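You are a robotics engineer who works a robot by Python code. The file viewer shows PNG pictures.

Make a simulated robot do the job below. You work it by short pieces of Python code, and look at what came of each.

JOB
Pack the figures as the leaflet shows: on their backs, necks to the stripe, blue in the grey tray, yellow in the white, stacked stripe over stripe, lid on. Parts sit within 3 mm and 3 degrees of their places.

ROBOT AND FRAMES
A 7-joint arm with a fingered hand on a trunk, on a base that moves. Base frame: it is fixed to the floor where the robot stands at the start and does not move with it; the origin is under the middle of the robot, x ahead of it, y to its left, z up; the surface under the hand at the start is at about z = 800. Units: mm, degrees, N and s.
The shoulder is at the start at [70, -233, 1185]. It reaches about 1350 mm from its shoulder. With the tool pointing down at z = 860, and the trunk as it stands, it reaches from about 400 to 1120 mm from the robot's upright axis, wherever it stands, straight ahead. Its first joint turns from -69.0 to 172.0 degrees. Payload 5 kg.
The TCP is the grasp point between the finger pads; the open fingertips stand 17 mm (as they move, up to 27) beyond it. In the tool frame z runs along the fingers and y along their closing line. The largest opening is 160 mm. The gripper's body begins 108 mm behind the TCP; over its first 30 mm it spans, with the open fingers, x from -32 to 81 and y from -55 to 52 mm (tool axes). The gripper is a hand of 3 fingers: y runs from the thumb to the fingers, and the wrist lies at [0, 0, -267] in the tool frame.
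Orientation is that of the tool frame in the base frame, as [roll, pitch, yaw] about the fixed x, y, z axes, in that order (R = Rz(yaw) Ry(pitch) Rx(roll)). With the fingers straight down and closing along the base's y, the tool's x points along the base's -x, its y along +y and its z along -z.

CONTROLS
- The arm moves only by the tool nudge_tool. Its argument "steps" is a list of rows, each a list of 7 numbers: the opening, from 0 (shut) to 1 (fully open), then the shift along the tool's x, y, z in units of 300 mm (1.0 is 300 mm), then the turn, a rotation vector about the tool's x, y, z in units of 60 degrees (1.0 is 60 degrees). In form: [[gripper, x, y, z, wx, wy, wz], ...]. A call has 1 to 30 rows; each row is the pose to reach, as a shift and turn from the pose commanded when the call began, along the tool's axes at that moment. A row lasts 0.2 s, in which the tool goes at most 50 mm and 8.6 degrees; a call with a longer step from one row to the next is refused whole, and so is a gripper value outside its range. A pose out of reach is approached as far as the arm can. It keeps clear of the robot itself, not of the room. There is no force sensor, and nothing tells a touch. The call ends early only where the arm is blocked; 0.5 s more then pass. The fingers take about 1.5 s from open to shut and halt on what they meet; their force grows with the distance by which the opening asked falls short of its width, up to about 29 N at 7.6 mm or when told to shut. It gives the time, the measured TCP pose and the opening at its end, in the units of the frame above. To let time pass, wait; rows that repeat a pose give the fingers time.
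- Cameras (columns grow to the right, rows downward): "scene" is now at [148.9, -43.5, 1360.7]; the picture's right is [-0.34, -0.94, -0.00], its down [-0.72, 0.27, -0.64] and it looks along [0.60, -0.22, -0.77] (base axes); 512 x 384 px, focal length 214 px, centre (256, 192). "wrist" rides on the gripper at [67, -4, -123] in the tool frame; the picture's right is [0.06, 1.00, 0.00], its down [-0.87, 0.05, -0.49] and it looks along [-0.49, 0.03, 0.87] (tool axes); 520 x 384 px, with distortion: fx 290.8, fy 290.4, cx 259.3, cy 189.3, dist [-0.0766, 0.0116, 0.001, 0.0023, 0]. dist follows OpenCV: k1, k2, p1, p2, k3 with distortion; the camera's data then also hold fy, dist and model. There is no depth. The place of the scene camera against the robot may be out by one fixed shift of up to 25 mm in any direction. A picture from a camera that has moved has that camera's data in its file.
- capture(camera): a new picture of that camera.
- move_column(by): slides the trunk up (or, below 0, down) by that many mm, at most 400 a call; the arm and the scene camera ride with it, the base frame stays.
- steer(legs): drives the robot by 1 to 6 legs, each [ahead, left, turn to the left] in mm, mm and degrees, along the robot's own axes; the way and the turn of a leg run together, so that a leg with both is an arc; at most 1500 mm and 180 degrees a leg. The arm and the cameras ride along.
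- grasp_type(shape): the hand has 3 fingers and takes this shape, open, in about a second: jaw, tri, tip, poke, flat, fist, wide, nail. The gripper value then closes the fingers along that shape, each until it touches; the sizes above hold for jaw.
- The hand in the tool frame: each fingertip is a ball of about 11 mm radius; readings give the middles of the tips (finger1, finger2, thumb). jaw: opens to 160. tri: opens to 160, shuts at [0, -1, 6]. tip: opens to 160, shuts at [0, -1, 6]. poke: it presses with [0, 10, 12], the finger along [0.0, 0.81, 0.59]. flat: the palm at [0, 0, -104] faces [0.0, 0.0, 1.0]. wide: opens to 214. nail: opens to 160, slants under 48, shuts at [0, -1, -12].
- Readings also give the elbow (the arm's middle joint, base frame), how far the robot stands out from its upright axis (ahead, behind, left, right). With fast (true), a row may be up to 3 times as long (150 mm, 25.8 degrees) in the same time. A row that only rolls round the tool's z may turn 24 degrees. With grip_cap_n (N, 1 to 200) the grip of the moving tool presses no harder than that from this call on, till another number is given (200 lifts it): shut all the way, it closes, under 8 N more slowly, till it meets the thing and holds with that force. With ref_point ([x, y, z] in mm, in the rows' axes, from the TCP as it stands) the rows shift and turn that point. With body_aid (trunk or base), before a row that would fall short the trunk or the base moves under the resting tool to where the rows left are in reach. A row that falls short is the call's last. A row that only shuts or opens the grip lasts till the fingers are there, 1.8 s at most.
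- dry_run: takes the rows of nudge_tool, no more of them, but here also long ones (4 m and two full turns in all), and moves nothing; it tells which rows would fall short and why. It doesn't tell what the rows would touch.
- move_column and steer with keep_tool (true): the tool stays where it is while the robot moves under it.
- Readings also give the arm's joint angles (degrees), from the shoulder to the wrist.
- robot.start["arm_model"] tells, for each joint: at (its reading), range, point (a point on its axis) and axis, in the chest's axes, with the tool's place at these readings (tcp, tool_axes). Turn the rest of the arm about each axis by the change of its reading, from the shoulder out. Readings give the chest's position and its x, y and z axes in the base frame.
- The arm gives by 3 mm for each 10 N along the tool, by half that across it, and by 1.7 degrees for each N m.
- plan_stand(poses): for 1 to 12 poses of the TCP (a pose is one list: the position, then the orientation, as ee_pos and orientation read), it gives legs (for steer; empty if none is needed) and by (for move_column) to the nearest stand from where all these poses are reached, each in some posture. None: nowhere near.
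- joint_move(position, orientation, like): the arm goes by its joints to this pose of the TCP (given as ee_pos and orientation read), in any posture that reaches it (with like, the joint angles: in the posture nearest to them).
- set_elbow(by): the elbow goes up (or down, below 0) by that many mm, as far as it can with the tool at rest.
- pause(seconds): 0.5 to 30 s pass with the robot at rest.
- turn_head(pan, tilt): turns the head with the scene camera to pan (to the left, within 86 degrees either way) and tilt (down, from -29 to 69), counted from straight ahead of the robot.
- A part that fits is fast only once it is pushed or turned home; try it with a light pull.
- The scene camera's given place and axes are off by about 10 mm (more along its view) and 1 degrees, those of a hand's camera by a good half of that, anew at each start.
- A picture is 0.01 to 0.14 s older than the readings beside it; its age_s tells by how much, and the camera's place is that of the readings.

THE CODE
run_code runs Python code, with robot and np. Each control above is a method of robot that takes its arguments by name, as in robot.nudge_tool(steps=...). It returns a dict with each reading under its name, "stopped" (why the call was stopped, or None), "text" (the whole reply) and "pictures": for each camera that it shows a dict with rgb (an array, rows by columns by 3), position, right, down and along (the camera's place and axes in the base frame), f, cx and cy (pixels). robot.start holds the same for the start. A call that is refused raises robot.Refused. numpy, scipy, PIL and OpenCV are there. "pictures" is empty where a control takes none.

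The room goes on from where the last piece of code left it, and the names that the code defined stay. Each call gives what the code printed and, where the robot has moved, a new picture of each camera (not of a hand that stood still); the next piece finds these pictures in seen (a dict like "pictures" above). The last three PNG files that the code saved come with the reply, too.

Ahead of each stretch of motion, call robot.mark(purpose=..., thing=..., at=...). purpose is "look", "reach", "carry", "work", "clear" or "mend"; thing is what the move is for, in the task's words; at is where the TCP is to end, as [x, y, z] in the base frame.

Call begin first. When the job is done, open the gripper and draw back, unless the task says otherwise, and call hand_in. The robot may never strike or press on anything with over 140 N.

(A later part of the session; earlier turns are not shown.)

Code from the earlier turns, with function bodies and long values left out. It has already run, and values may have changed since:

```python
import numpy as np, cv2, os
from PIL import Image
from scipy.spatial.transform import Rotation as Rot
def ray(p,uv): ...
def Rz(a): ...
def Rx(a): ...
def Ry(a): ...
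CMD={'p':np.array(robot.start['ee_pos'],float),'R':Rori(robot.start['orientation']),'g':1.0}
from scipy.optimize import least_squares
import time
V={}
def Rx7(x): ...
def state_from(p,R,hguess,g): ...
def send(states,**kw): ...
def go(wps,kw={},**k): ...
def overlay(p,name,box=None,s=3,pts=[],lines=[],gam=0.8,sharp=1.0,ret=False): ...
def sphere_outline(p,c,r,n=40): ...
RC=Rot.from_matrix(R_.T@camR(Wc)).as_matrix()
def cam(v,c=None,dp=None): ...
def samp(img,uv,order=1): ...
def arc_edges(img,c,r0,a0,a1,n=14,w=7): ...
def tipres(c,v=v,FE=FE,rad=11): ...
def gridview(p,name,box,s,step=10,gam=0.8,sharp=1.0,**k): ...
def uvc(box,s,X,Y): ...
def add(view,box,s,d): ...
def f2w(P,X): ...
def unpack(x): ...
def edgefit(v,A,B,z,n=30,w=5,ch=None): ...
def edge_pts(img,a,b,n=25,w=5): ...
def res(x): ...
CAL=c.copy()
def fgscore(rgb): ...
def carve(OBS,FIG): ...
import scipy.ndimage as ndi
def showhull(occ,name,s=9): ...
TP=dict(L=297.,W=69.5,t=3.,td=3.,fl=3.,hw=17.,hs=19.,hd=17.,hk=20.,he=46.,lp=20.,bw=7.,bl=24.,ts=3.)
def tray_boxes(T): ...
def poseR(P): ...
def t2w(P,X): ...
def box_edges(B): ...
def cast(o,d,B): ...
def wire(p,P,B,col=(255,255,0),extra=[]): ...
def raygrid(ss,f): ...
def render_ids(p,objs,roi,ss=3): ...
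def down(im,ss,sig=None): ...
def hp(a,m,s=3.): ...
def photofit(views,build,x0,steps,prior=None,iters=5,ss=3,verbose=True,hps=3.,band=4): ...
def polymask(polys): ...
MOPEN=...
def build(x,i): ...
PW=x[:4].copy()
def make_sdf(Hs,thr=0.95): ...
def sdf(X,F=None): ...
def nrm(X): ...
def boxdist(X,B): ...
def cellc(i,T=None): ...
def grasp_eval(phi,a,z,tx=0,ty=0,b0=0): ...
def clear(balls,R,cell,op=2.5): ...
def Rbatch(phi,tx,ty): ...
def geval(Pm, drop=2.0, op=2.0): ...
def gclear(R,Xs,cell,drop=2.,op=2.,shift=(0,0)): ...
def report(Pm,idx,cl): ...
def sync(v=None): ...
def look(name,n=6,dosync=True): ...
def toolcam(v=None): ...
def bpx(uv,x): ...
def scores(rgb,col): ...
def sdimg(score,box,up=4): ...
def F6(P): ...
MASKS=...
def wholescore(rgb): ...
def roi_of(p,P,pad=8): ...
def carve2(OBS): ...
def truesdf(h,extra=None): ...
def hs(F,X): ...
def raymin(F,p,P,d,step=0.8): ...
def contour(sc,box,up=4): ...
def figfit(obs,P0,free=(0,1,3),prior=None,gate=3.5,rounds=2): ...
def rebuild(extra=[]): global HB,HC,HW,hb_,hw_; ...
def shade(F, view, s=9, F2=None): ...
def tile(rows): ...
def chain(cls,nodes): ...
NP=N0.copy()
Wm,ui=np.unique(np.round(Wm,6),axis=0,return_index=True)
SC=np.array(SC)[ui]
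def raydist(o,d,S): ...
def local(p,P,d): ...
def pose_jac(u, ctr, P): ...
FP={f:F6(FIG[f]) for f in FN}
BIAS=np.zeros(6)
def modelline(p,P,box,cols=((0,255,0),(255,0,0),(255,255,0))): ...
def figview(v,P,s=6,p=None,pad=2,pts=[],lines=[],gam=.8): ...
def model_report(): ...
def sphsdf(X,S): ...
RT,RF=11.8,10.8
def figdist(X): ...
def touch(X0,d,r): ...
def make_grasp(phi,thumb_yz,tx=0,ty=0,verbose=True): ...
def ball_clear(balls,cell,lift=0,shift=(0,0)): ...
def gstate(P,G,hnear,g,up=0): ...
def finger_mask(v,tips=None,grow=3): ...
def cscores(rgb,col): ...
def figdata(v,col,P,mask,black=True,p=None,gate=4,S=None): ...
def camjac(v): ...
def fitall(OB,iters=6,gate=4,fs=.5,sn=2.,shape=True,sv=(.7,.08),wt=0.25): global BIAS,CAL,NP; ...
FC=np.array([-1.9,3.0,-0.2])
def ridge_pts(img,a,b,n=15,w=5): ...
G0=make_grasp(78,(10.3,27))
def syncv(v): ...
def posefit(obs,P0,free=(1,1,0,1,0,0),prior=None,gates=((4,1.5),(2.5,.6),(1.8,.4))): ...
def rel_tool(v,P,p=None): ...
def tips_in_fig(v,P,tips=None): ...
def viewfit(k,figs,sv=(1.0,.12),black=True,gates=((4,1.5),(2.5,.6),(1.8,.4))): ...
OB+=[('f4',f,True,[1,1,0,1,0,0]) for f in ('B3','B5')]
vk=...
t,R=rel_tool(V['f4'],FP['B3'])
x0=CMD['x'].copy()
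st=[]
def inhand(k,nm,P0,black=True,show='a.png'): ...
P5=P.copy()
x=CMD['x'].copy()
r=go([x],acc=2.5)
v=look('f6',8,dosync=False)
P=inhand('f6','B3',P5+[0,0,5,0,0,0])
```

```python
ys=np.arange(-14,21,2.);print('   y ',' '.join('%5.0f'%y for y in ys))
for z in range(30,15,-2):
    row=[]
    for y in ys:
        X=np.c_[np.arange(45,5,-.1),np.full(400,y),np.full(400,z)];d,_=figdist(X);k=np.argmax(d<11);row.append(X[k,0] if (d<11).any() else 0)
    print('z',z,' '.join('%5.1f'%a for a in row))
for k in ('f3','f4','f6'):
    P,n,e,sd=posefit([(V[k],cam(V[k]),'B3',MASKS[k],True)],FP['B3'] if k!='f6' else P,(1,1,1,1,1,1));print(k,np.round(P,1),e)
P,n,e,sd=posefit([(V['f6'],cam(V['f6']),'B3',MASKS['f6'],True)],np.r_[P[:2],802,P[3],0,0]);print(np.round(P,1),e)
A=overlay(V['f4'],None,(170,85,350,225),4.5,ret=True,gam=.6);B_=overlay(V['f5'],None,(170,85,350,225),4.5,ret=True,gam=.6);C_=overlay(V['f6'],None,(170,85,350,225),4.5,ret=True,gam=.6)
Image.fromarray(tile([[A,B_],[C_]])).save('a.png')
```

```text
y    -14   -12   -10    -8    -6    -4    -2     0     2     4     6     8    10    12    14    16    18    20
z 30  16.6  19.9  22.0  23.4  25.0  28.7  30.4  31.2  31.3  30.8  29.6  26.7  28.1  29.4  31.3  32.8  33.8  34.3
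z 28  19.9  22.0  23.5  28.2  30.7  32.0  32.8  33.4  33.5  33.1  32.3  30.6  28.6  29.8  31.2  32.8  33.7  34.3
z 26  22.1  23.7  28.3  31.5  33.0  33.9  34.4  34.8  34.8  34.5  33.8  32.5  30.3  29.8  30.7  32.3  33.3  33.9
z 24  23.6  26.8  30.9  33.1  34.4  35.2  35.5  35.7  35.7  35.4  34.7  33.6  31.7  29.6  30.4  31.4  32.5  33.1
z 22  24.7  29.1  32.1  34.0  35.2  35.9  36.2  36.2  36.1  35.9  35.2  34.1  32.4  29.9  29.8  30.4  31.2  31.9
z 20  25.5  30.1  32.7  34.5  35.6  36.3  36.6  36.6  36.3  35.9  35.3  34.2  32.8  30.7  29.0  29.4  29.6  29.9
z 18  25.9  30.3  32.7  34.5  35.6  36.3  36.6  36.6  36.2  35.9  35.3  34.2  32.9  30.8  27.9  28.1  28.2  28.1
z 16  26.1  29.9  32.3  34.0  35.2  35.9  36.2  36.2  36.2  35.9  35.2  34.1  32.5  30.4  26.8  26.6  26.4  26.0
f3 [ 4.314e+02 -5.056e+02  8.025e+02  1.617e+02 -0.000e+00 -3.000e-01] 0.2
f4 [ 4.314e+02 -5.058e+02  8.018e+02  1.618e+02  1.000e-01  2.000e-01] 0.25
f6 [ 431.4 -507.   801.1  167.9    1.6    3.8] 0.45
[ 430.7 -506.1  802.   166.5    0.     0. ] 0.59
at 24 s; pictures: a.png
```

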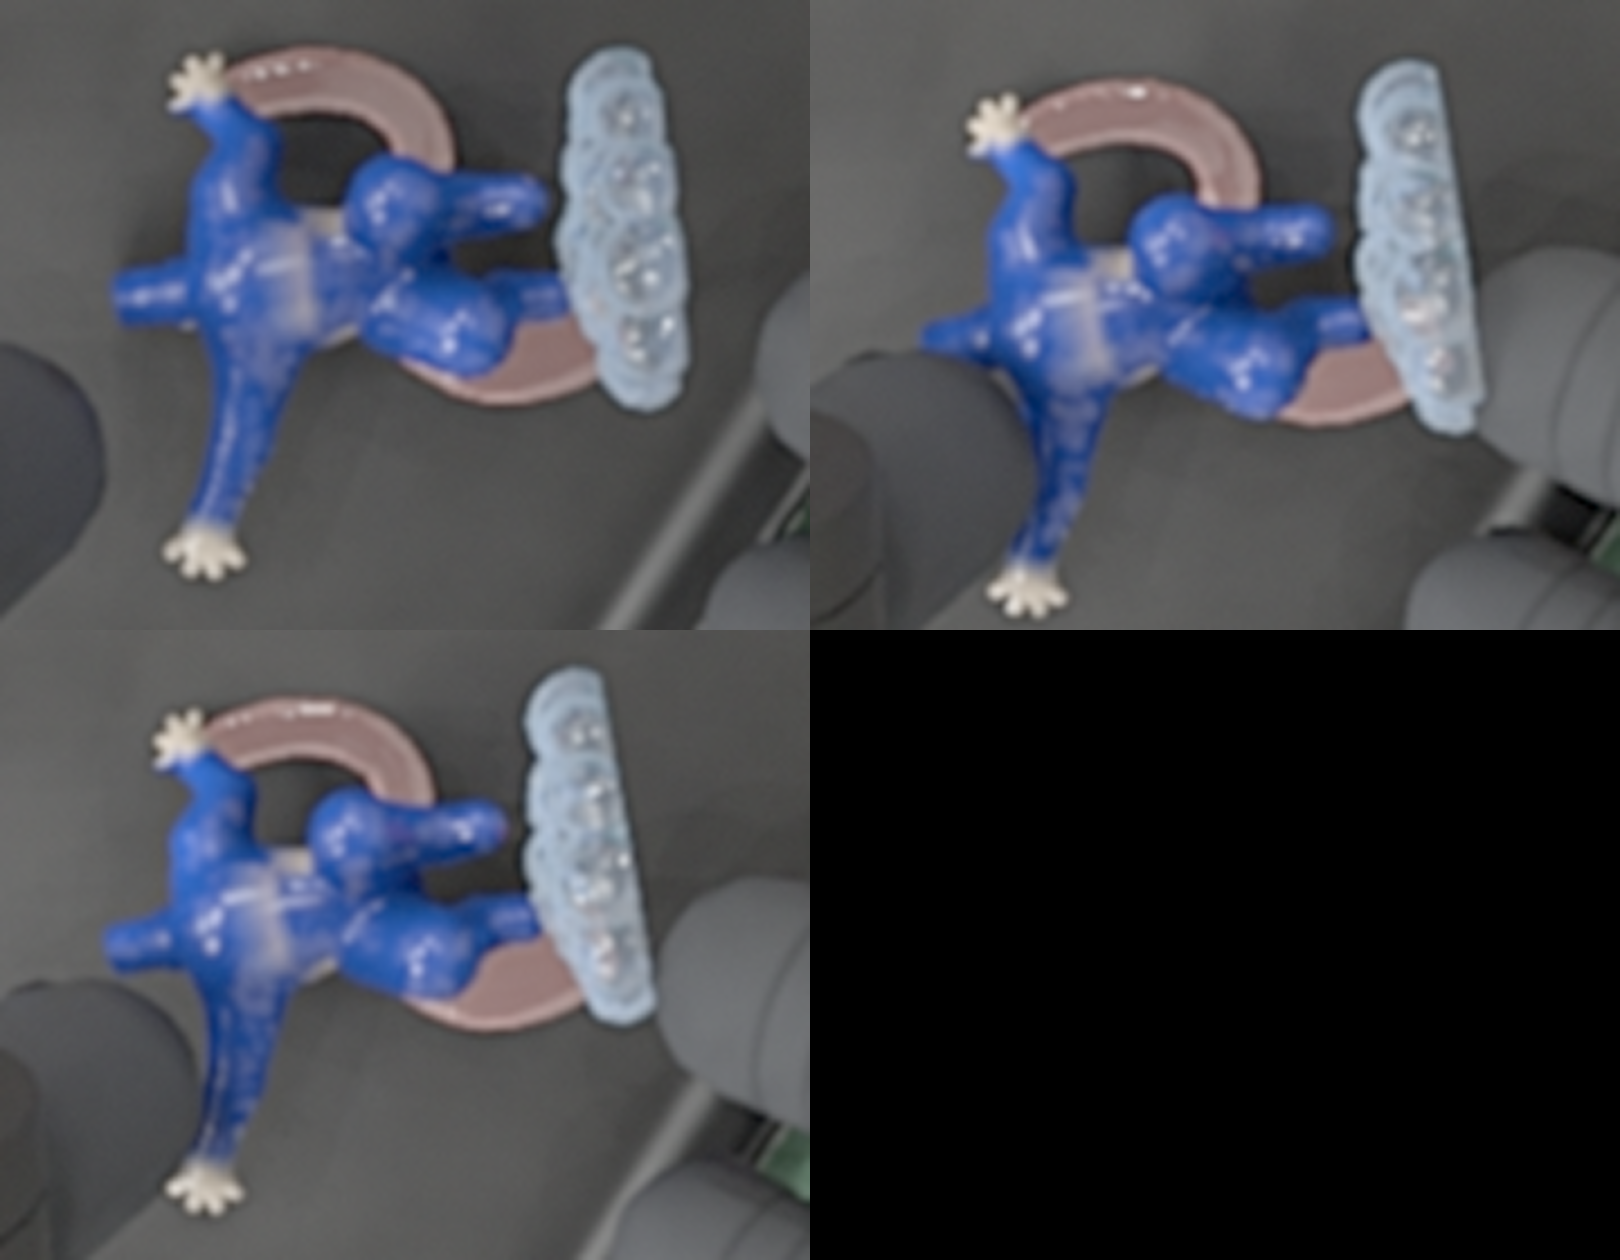

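```python
def make_grasp(phi,thumb_yz,tx=0,ty=0,verbose=True,rt=11.3,rf=10.5):
    R=Rx7([0,0,0,phi,tx,ty]);ex,ey,ez=R.T
    X=np.c_[np.arange(48,5,-.05),np.full(860,thumb_yz[0]),np.full(860,thumb_yz[1])];d,n=figdist(X);k=np.argmax(d<rt);Xt,nt=X[k],n[k]
    fs=[touch(Xt+ex*xo+ez*1.2+ey*95,-ey,rf) for xo in (15,-15)]
    ds=[-np.inf if f[0] is None else (f[0]-Xt)@ey for f in fs]
    D=max(ds);w=D-rt-rf
    tcp=Xt+ey*(D/2+.2)-ez*4.9
    balls=np.array([Xt+ex*15+ez*1.2+ey*D,Xt-ex*15+ez*1.2+ey*D,Xt])
    if verbose: print('phi',phi,'w %.1f'%w,'gaps',np.round(D-np.array(ds),1),'balls',np.round(balls,1).tolist(),'nt',np.round(nt,2),'nf',[None if f[0] is None else np.round(f[1],2).tolist() for f in fs])
    return dict(R=R,tcp=tcp,w=w,balls=balls,phi=phi,tx=tx,ty=ty)
for tx in (2,-2): G0=make_grasp(79.5,(12.5,22.3),tx=tx)
```

```text
phi 79.5 w 45.5 gaps [ 0. inf] balls [[-39.1, 10.0, 18.8], [-33.6, 39.5, 18.8], [29.8, 12.5, 22.3]] nt [ 0.93 -0.28 -0.24] nf [[-1.0, 0.0, 0.0], None]
phi 79.5 w 45.3 gaps [ 0. inf] balls [[-38.9, 10.0, 23.4], [-33.4, 39.5, 23.4], [29.8, 12.5, 22.3]] nt [ 0.93 -0.28 -0.24] nf [[-1.0, 0.0, 0.0], None]
at 24 s; pictures: none, as the robot has not moved
```

```python
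syncv(V['f6'])
FP6=np.array([431.0,-506.8,802,167.3,0,0]);FPold=FP['B3'].copy()
x=gstate(FP6,G0,CMD['x'][3],58/160);x0=CMD['x'].copy();st=[]
robot.mark(purpose='mend',thing='blue figure',at=[float(q) for q in x[:3]])
for f_,w in zip([0,0.1,0.3,0.6,0.85,1,1],[50,58,58,58,58,58,58]):
    s_=x0+(x-x0)*f_;s_[6]=w/160;st.append(s_)
r=send(st)
v=look('f7',8,dosync=False);MASKS['f7']=finger_mask(v);print(viewfit('f7',['B5']))
P=inhand('f7','B3',FP6)
```

```text
t 25.9 cmd [ 4.3003e+02 -5.2566e+02  8.3037e+02 -1.1320e+02 -2.0000e+00 -0.0000e+00
  3.6000e-01] err [-2.23  0.66  3.53 -0.19 -0.4  -0.6 ] w 58.2 q [28.8, 116.0, -78.6, 70.1, -47.9, 35.7, 85.4]
f7 settled [426.96, -524.09, 832.81, -113.37, -2.49, -0.5] err [-3.06, 1.57, 2.44, -0.17, -0.49, -0.5] tips [[15.0, 39.2, 6.2], [-14.1, 38.4, 5.6], [0.0, -40.7, 5.5]]
[ 1.76 -1.56  0.75  0.03  0.02  0.03]
pose [431.61, -506.68, 802.21, 168.37, 0.31, 0.22] d [0.61, 0.12, 0.21, 1.07, 0.31, 0.22] 879 0.26 sd [0.1, 0.1, 0.17, 0.19, 0.28, 0.36]
tips in fig [[-42.7, 12.7, 26.5], [-36.0, 41.0, 27.2], [38.5, 11.1, 24.2]]
at 26 s; pictures: scene, wrist, a.png
```

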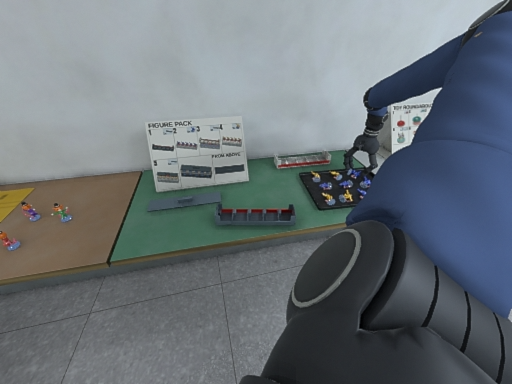

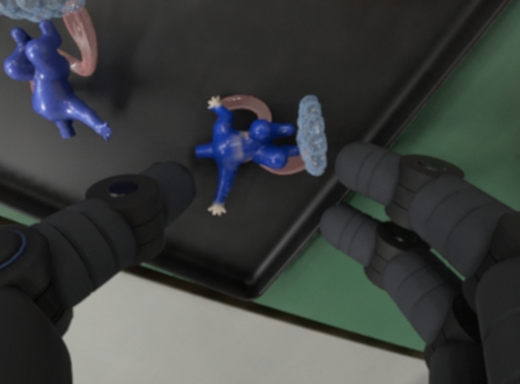

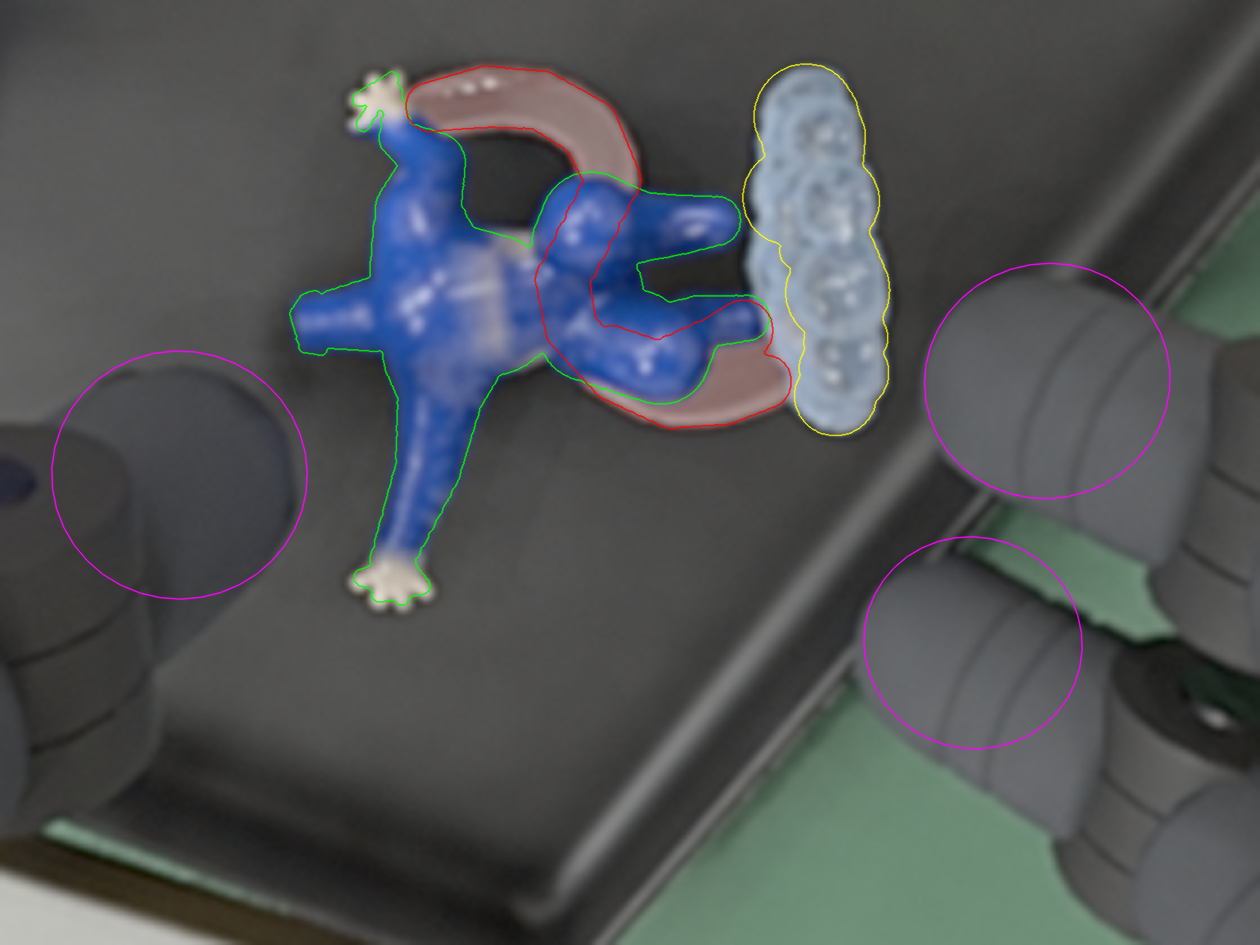

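```python
FP7=np.r_[P[:2],802,P[3],0,0];syncv(V['f7'])
def close_on(x,ws,cap=5,n=2):
    x0=CMD['x'].copy();st=[]
    for k,w in enumerate(ws):
        s_=x0+(x-x0)*min(1,(k+1)/n);s_[6]=w/160;st.append(s_)
    r=send(st,grip_cap_n=cap);print(r['fingertips']);return r
x=gstate(FP7,G0,CMD['x'][3],58/160);print(np.round(x-CMD['x'],1))
r=close_on(x,[58,54,50,46,40,34,34,34])
v=look('f8',8,dosync=False);MASKS['f8']=finger_mask(v);print(viewfit('f8',['B5']))
P=inhand('f8','B3',FP7)
```

```text
[ 2.3  0.1 -3.2  1.2  0.5  0.5  0. ]
t 28.3 cmd [ 4.3099e+02 -5.2555e+02  8.3037e+02 -1.1213e+02 -2.0000e+00  0.0000e+00
  2.1000e-01] err [ 0.01 -0.05  2.93  0.24 -0.7  -0.3 ] w 44.3 q [28.5, 115.8, -78.5, 69.8, -47.4, 36.2, 84.1]
[[14.6, 32.5, 5.9], [-14.9, 32.6, 5.6], [-0.7, -32.1, 3.4]]
f8 settled [431.9, -526.47, 832.87, -111.82, -2.71, -0.27] err [0.9, -0.92, 2.5, 0.31, -0.71, -0.27] tips [[14.6, 32.5, 5.9], [-14.9, 32.6, 5.6], [-0.7, -32.1, 3.4]]
[ 0.44 -0.01  0.25  0.02  0.01  0.01]
pose [432.33, -508.06, 802.29, 173.37, 0.25, -0.37] d [0.72, -1.39, 0.29, 5.0, 0.25, -0.37] 799 0.27 sd [0.1, 0.1, 0.19, 0.19, 0.29, 0.35]
tips in fig [[-37.4, 12.9, 26.6], [-29.7, 41.4, 26.8], [29.0, 10.7, 25.7]]
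at 28 s; pictures: scene, wrist, a.png
```

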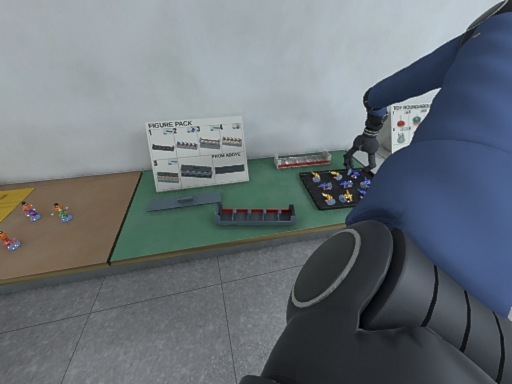

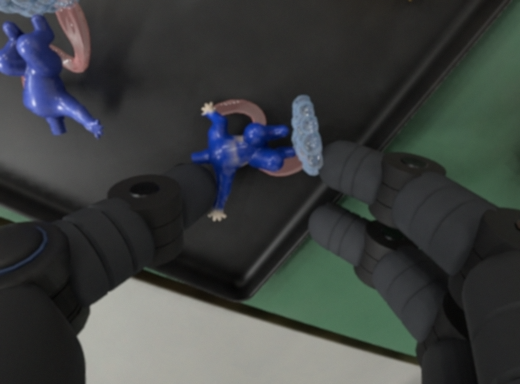

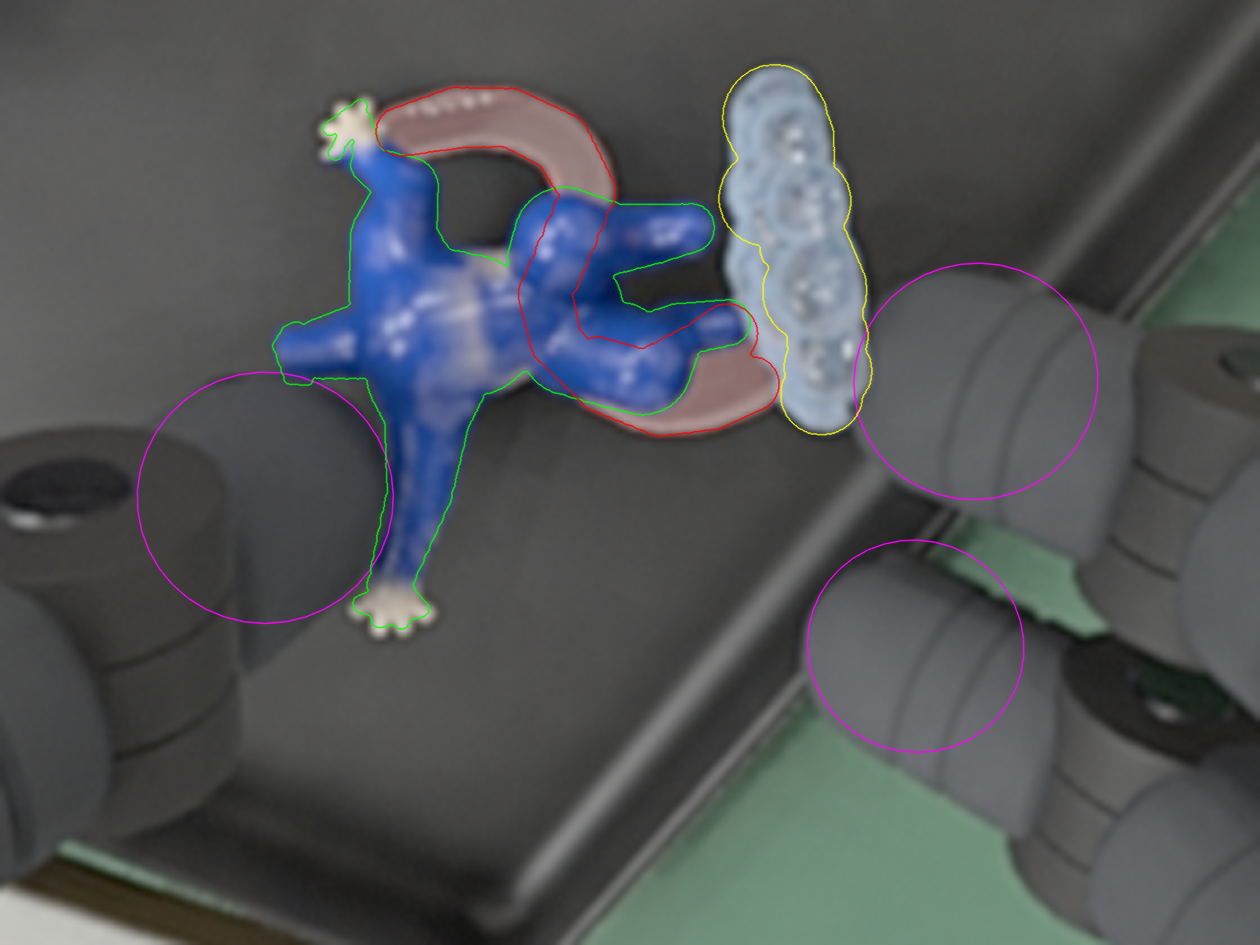

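```python
P8=P.copy();x=CMD['x'].copy();x[2]+=16
robot.mark(purpose='carry',thing='blue figure',at=[598,-50,840])
r=go([x],acc=4);print(r['fingertips'])
v=look('f9',8,dosync=False);MASKS['f9']=finger_mask(v);print(viewfit('f9',['B5']))
P=inhand('f9','B3',P8+[0,0,v['tp'][2]+v['dp'][2]-833.1,0,0,0])
```

```text
t 30.0 cmd [ 4.3099e+02 -5.2555e+02  8.4637e+02 -1.1213e+02 -2.0000e+00  0.0000e+00
  2.1000e-01] err [ 1.81  0.25 -4.07  0.13  0.3   0.3 ] w 41.0 q [26.8, 116.0, -76.8, 69.1, -49.2, 37.5, 83.3]
[[14.6, 32.5, 5.9], [-14.8, 27.5, 6.3], [-0.7, -32.1, 3.4]]
f9 settled [430.86, -526.22, 841.6, -112.04, -1.65, 0.25] err [-0.14, -0.66, -4.78, 0.09, 0.35, 0.25] tips [[14.6, 32.5, 5.9], [-14.8, 27.5, 6.3], [-0.7, -32.1, 3.4]]
[1.19 0.14 0.33 0.04 0.01 0.03]
pose [431.64, -507.48, 811.18, 173.09, 0.29, -1.18] d [-0.7, 0.58, 0.06, -0.27, 0.04, -0.81] 798 0.3 sd [0.1, 0.1, 0.2, 0.18, 0.29, 0.34]
tips in fig [[-37.4, 12.9, 26.5], [-25.0, 40.0, 25.5], [29.0, 10.9, 25.8]]
at 30 s; pictures: scene, wrist, a.png
```

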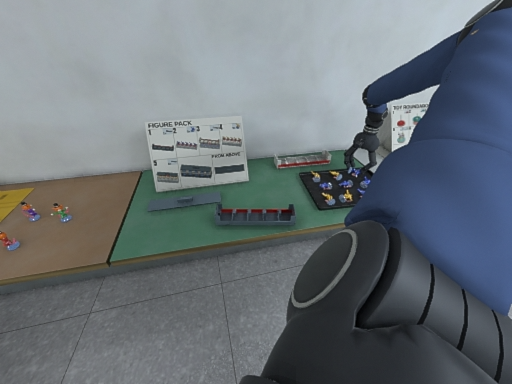

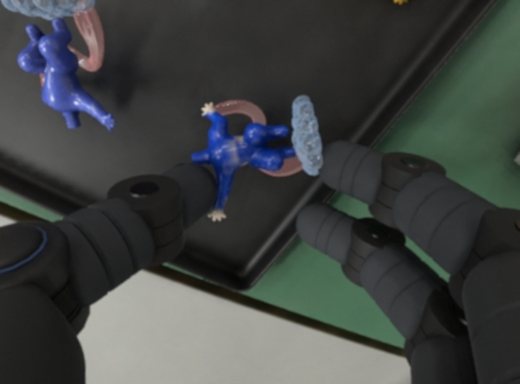

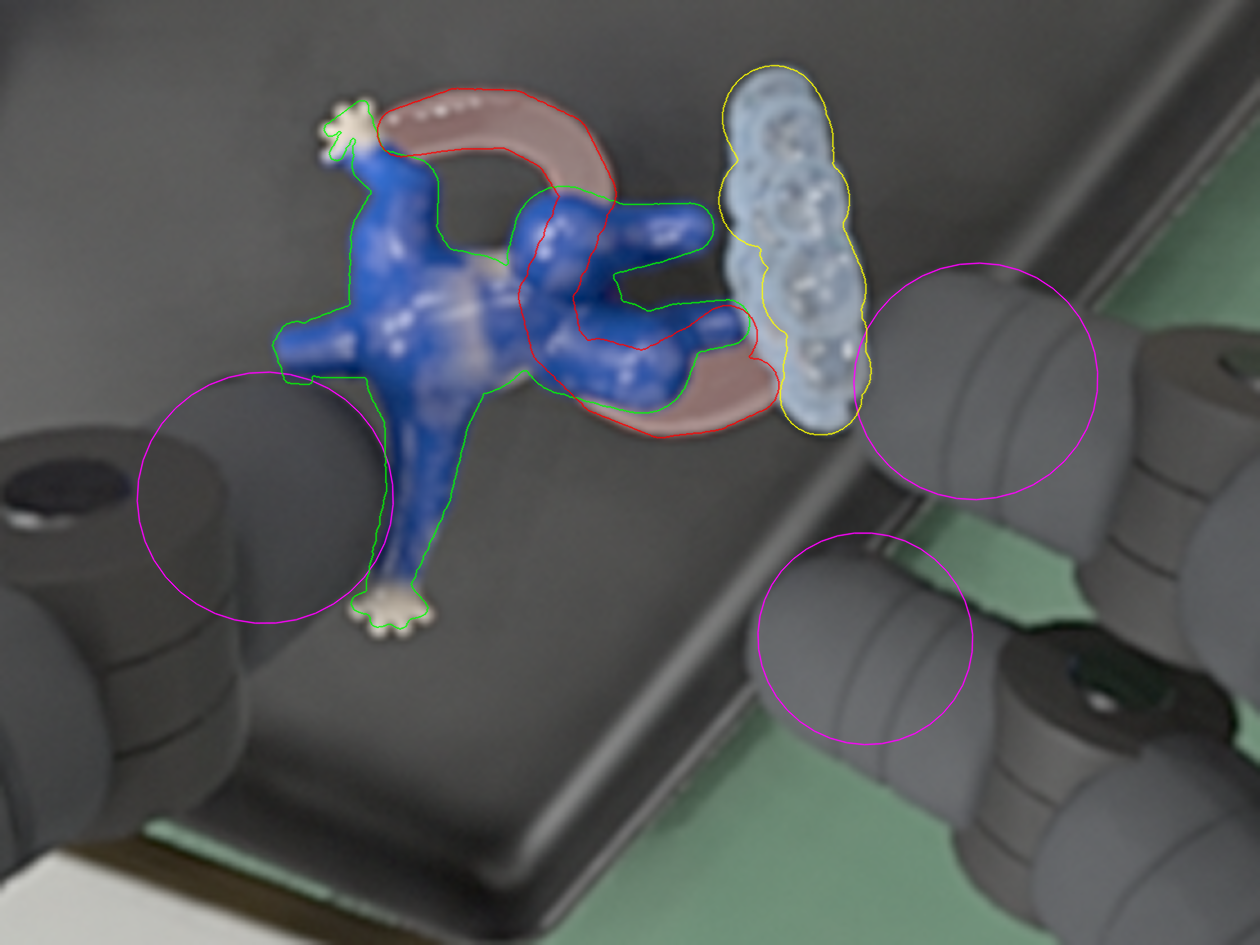

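```python
HOLD=dict(zip('tR',rel_tool(V['f9'],P)));HOLD['name']='B3'
def place_state(PT,cell,lift,hnear,g,pitch=0,roll=0,shift=(0,0),yaw=0,hold=None):
    hold=hold or HOLD
    Rl=Rz(yaw)@Ry(pitch)@Rx(roll);pl=cellc(cell)+[shift[0],shift[1],lift]-Rl@FC
    Rf=poseR(PT)@Rl;pf=t2w(PT,pl)
    Rt=Rf@hold['R'].T;pt=pf-Rt@hold['t']
    return state_from(pt,Rt,hnear,g)
PG=np.array([697.5,-0.6,805.5,-59.6])
syncv(V['f9'])
x=place_state(PG,0,75,15,CMD['x'][6]);print(np.round(x,1))
a=CMD['x'].copy();a[2]=895
b=(a+x)/2;b[2]=925
robot.mark(purpose='carry',thing='blue figure',at=[float(q) for q in x[:3]-[0,0,72]])
r=go([a,b,x],blend=60,acc=10);print(r['fingertips'])
v=look('h0',8,dosync=False);MASKS['h0']=finger_mask(v);v['dp']=np.zeros(6)
def held_pose(v,hold=None):
    hold=hold or HOLD;dp=v.get('dp',np.zeros(6));tp=v['tp']+dp[:3];tR=Rot.from_rotvec(dp[3:],degrees=True).as_matrix()@v['tR']
    R=tR@hold['R'];yaw=np.degrees(np.arctan2(R[1,0],R[0,0]))
    s=least_squares(lambda a:Rot.from_matrix(poseR([0,0,0,*a]).T@R).as_rotvec(),[yaw,0,0]).x
    return np.r_[tp+tR@hold['t'],s]
p=cam(v);Ph=held_pose(v)
overlay(v,'a.png',None,2.8,lines=wire(p,PG,tray_boxes(TP))+modelline(p,Ph,roi_of(p,Ph)),gam=0.65)
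```

```text
[ 6.112e+02 -5.110e+01  9.144e+02  1.530e+01 -2.700e+00  9.000e-01
  2.000e-01]
t 34.7 cmd [ 6.1116e+02 -5.1120e+01  9.1440e+02  1.5290e+01 -2.6800e+00  8.7000e-01
  2.1000e-01] err [ 1.44  1.12  0.9  -0.2  -0.12 -0.27] w 37.7 q [12.6, 134.9, -44.8, 130.2, -43.0, 20.7, 9.5]
[[15.3, 31.3, 7.6], [-14.8, 27.5, 6.3], [0.4, -32.0, 5.7]]
h0 settled [613.76, -50.99, 915.05, 15.29, -2.68, 0.6] err [2.6, 0.13, 0.65, -0.0, 0.0, -0.27] tips [[15.3, 31.3, 7.6], [-14.8, 27.5, 6.3], [0.4, -32.0, 5.7]]
at 35 s; pictures: scene, wrist, a.png
```

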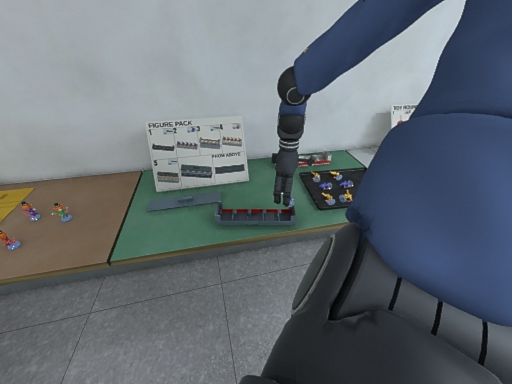

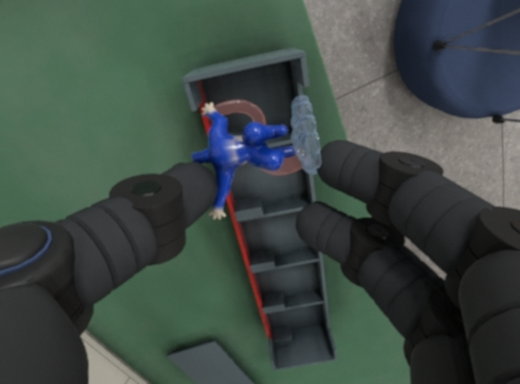

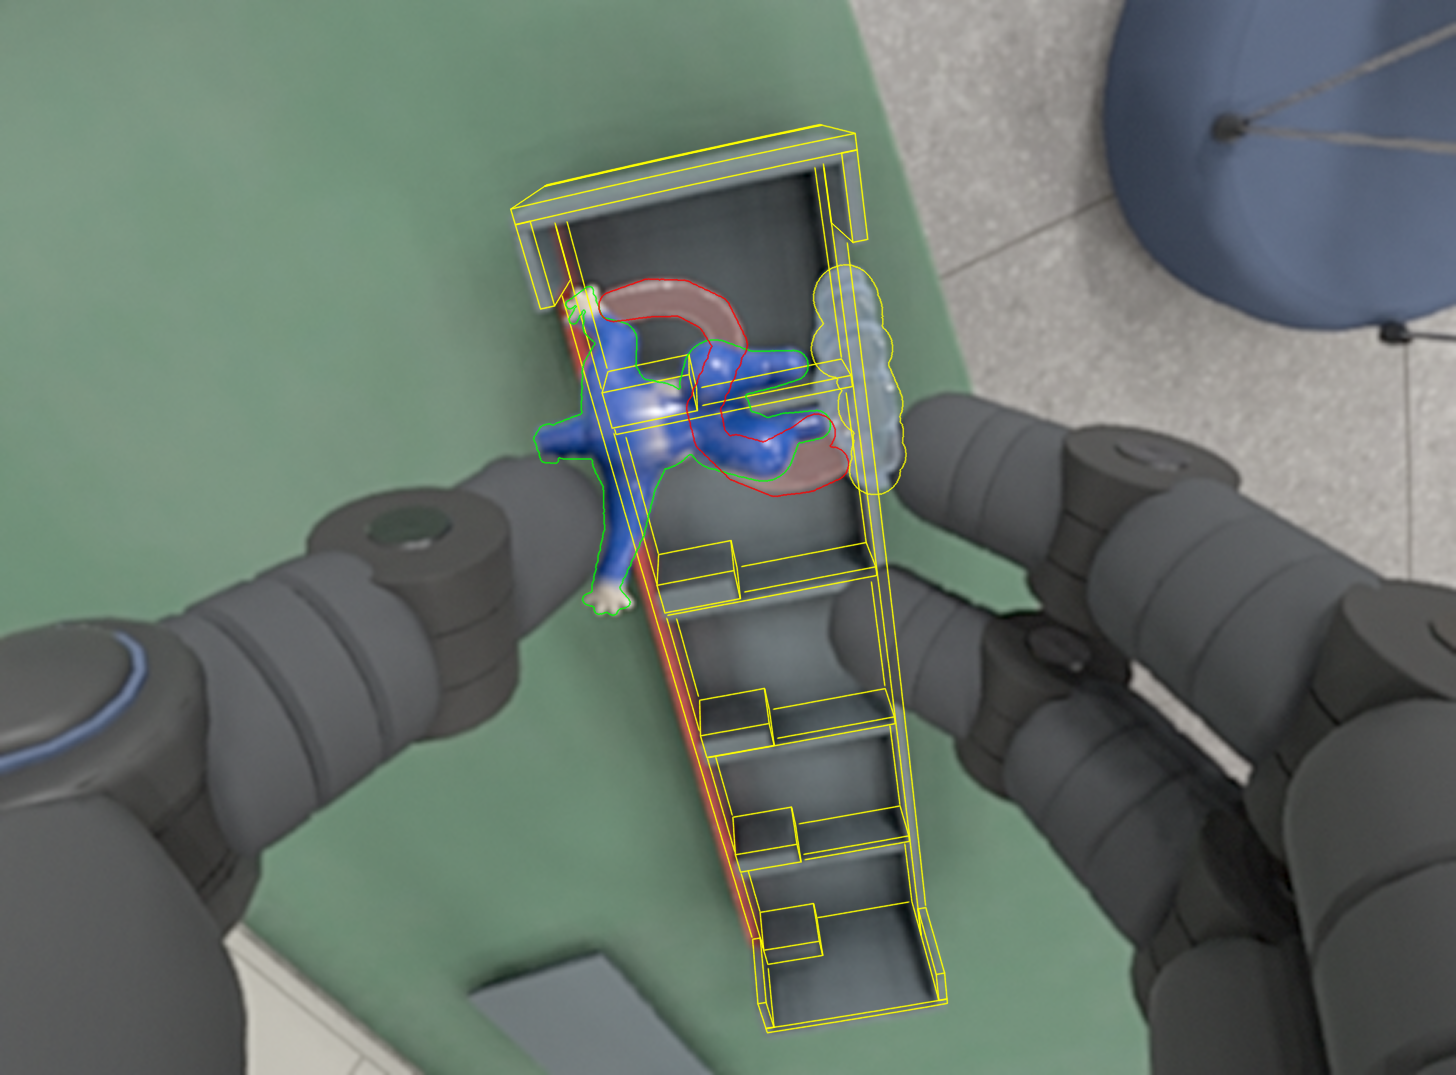

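```python
overlay(V['h0'],'a.png',(170,35,330,185),8,gam=0.6,sharp=1.3)
overlay(V['h0'],'b.png',(210,180,345,380),7,gam=0.6,sharp=1.3)
```

```text
at 35 s; pictures: a.png, b.png
```

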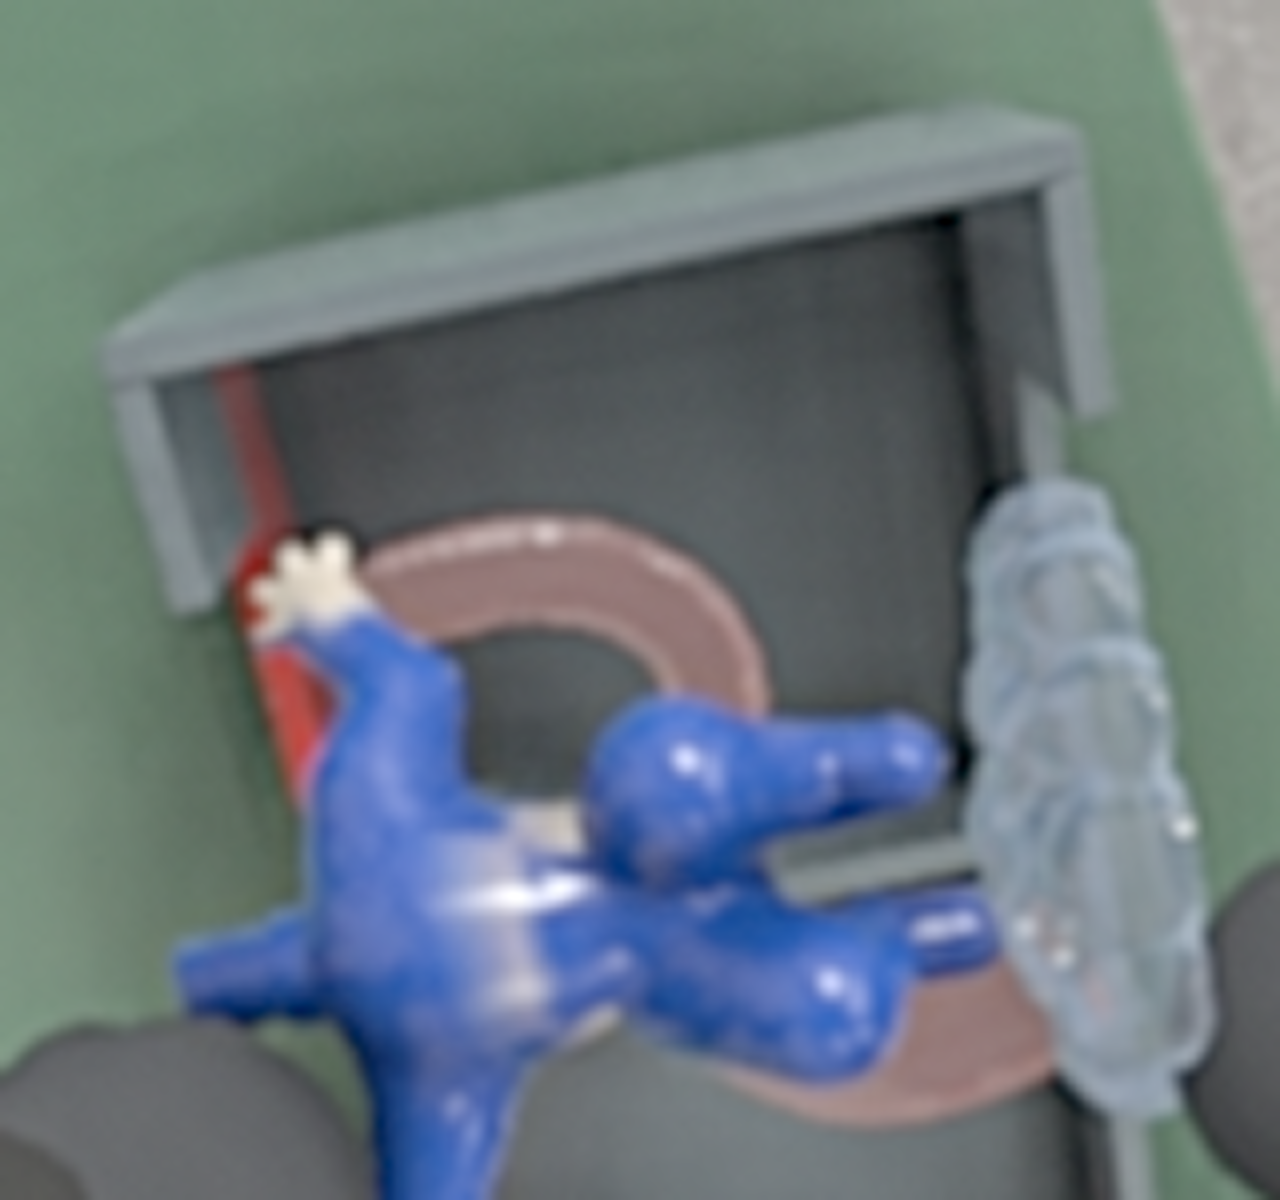

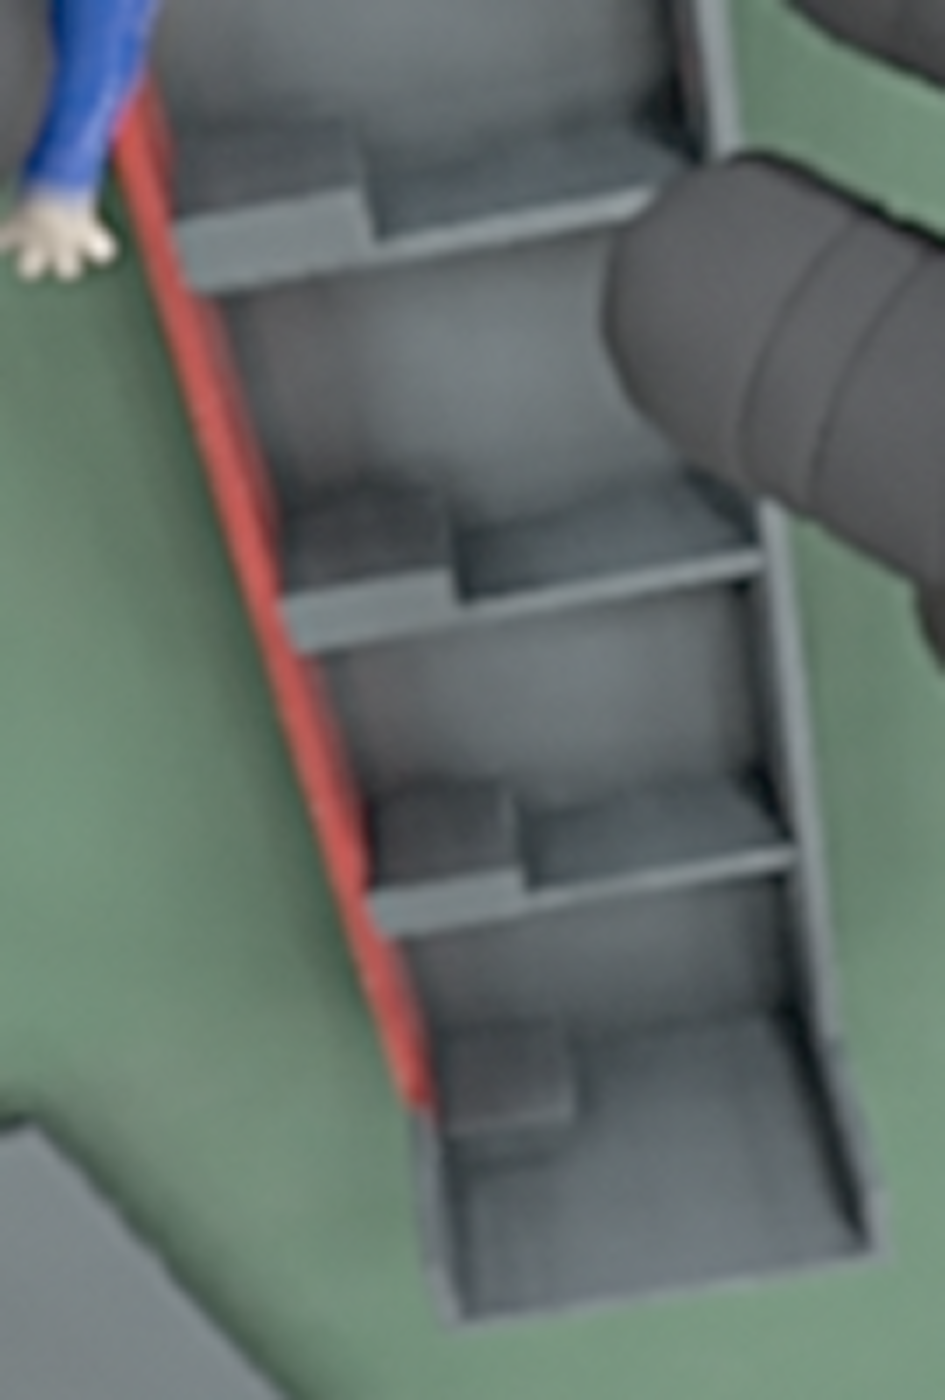

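```python
def fig_mask(p,P,grow=3):
    box=roi_of(p,P);m=np.ones((384,520),bool)
    if box[2]<=box[0] or box[3]<=box[1]: return m
    u,w=np.meshgrid(np.arange(box[0],box[2],1.),np.arange(box[1],box[3],1.));o,dd=local(p,P,ray(p,np.c_[u.ravel(),w.ravel()]))
    m[box[1]:box[3],box[0]:box[2]]=raydist(o,dd,Wm@NP)[0].reshape(u.shape)>0.5
    return ndi.binary_erosion(m,iterations=grow,border_value=1)
TK=['L','W','t','td','fl','hw','hs','hd','hk','he','lp','bw','bl']
C={k:cam(v) for k,v in V.items()}
VL=[('w0',0),('f0',0),('g0',1),('f0',1),('h0',1)];nT=len(TK)
mh=MASKS['h0']&fig_mask(C['h0'],held_pose(V['h0']))
# x: shape, white pose(4), grey pose(4), offsets of g0(6), h0(6), f0(6)
OFF={'g0':nT+8,'h0':nT+14,'f0':nT+20}
def build(x,i):
    T=dict(TP);T.update(zip(TK,x[:nT]));nm,o=VL[i]
    p=cam(V[nm],dp=x[OFF[nm]:OFF[nm]+6]) if nm in OFF else C[nm]
    return p,[(x[nT+4*o:nT+4*o+4],tray_boxes(T),'t')]
views=[dict(v=V[k],mask=mh if k=='h0' else MOPEN,sqrt=True,dep=list(range(nT))+list(range(nT+4*o,nT+4*o+4))+(list(range(OFF[k],OFF[k]+6)) if k in OFF else [])) for k,o in VL]
TP.update(hw=18,hs=18.5,hd=17.5,hk=18.)
x0=np.r_[[TP[k] for k in TK],PW,PG,np.zeros(6),-1.5,0,0,0,0,0,V['f0']['dp']];pm=x0.copy();pm[nT+14]=-.5
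x0[nT+4:nT+7]+=[0,0,0]
t=time.time()
x,sd=photofit(views,build,x0,[.4]*nT+[.4,.4,.4,.15]*2+[.4,.4,.4,.1,.1,.1]*3,prior=(pm,[3]*nT+[9]*8+[1,1,1,.12,.12,.12]*2+[.4,.4,.4,.05,.05,.05]),iters=7,ss=2)
print(time.time()-t);print({k:round(float(a),1) for k,a in zip(TK,x)});print(np.round(x[nT:nT+8],2).tolist(),np.round(x[nT+8:],2).tolist())
xt=x.copy()
```

```text
0 cost 2332 sg [3.6, 3.8, 4.6, 5.0, 3.1] max step 1.72
1 cost 2291 sg [3.3, 3.4, 4.4, 4.5, 2.7] max step 1.02
2 cost 2259 sg [3.3, 3.2, 4.3, 4.3, 2.6] max step 0.62
3 cost 2228 sg [3.2, 3.2, 4.3, 4.4, 2.6] max step 0.76
4 cost 2197 sg [3.2, 3.2, 4.3, 4.3, 2.6] max step 0.55
5 cost 2191 sg [3.2, 3.1, 4.2, 4.4, 2.5] max step 0.32
6 cost 2187 sg [3.2, 3.1, 4.2, 4.4, 2.5] max step 0.46
105.45892786979675
{'L': 291.7, 'W': 68.2, 't': 3.1, 'td': 3.1, 'fl': 3.9, 'hw': 18.9, 'hs': 20.0, 'hd': 18.1, 'hk': 19.7, 'he': 46.1, 'lp': 19.2, 'bw': 8.7, 'bl': 21.7}
[700.27, -498.58, 805.08, 130.85, 697.65, -0.13, 805.57, -59.66] [-0.71, 1.31, 0.28, 0.0, 0.07, -0.09, -1.19, 0.4, 0.09, 0.04, 0.25, 0.04, -0.14, -0.53, -1.17, 0.05, 0.03, -0.02]
at 35 s; pictures: none, as the robot has not moved
```

```python
TP.update(zip(TK,map(float,xt[:nT])));PW=xt[nT:nT+4].copy();PG=xt[nT+4:nT+8].copy();V['h0']['dp']=xt[nT+14:nT+20].copy();V['g0']['dp']=xt[nT+8:nT+14].copy()
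p=cam(V['h0']);B=tray_boxes(TP)
overlay(V['h0'],'a.png',(170,35,330,185),8,gam=0.6,sharp=1.3,lines=wire(p,PG,B))
overlay(V['h0'],'b.png',(210,180,345,380),7,gam=0.6,sharp=1.3,lines=wire(p,PG,B))
def hand_clear(x,PT,tips,T=None):
    B=tray_boxes(T or TP);X=x[:3]+np.array(tips)@Rx7(x).T;Xl=(X-PT[:3])@poseR(PT)
    return np.round(boxdist(Xl,B)-[11,11,12],1),np.round(Xl,1).tolist()
for l,pi in ((0,0),(2,0),(3,0),(4,0),(3,-2),(3.5,-2)):
    x=place_state(PG,0,l,15,CMD['x'][6],pitch=pi);print(l,pi,hand_clear(x,PG,[[15,32,6.3],[-15,27.5,6.2],[0,-32,4.5]]),hand_clear(x,PG,[[15,37,6.3],[-15,37,6.2],[0,-38,5]])[0])
Ph=inhand('h0','B3',held_pose(V['h0']),black=False,show=None)
```

```text
0 0 (array([ 0.4,  2.4, -3.2]), [[-35.2, -106.0, 30.2], [-23.0, -78.3, 29.6], [30.5, -108.2, 28.8]]) [ 2.   0.2 -3.7]
2 0 (array([ 2.4,  4.1, -1.2]), [[-35.2, -106.0, 32.2], [-23.0, -78.3, 31.6], [30.5, -108.2, 30.8]]) [ 3.8  2.2 -1.8]
3 0 (array([ 3.4,  4.9, -0.2]), [[-35.2, -106.0, 33.2], [-23.0, -78.3, 32.6], [30.5, -108.2, 31.8]]) [ 4.7  3.2 -0.8]
4 0 (array([4.4, 5.8, 0.8]), [[-35.2, -106.0, 34.2], [-23.0, -78.3, 33.6], [30.5, -108.2, 32.8]]) [5.6 4.2 0.2]
3 -2 (array([2.2, 3.8, 0.9]), [[-36.1, -106.0, 31.9], [-23.9, -78.3, 31.8], [29.6, -108.2, 32.8]]) [3.8 2.1 0.3]
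3.5 -2 (array([2.7, 4.2, 1.4]), [[-36.1, -106.0, 32.4], [-23.9, -78.3, 32.3], [29.6, -108.2, 33.3]]) [4.3 2.6 0.8]
pose [597.82, -61.41, 882.31, -59.32, -0.37, 0.16] d [0.24, 0.27, -2.1, 0.25, -0.44, 0.07] 599 0.34 sd [0.13, 0.13, 0.27, 0.26, 0.32, 0.47]
tips in fig [[-36.4, 11.6, 27.0], [-24.7, 39.6, 27.9], [28.6, 9.2, 25.7]]
at 35 s; pictures: a.png, b.png
```

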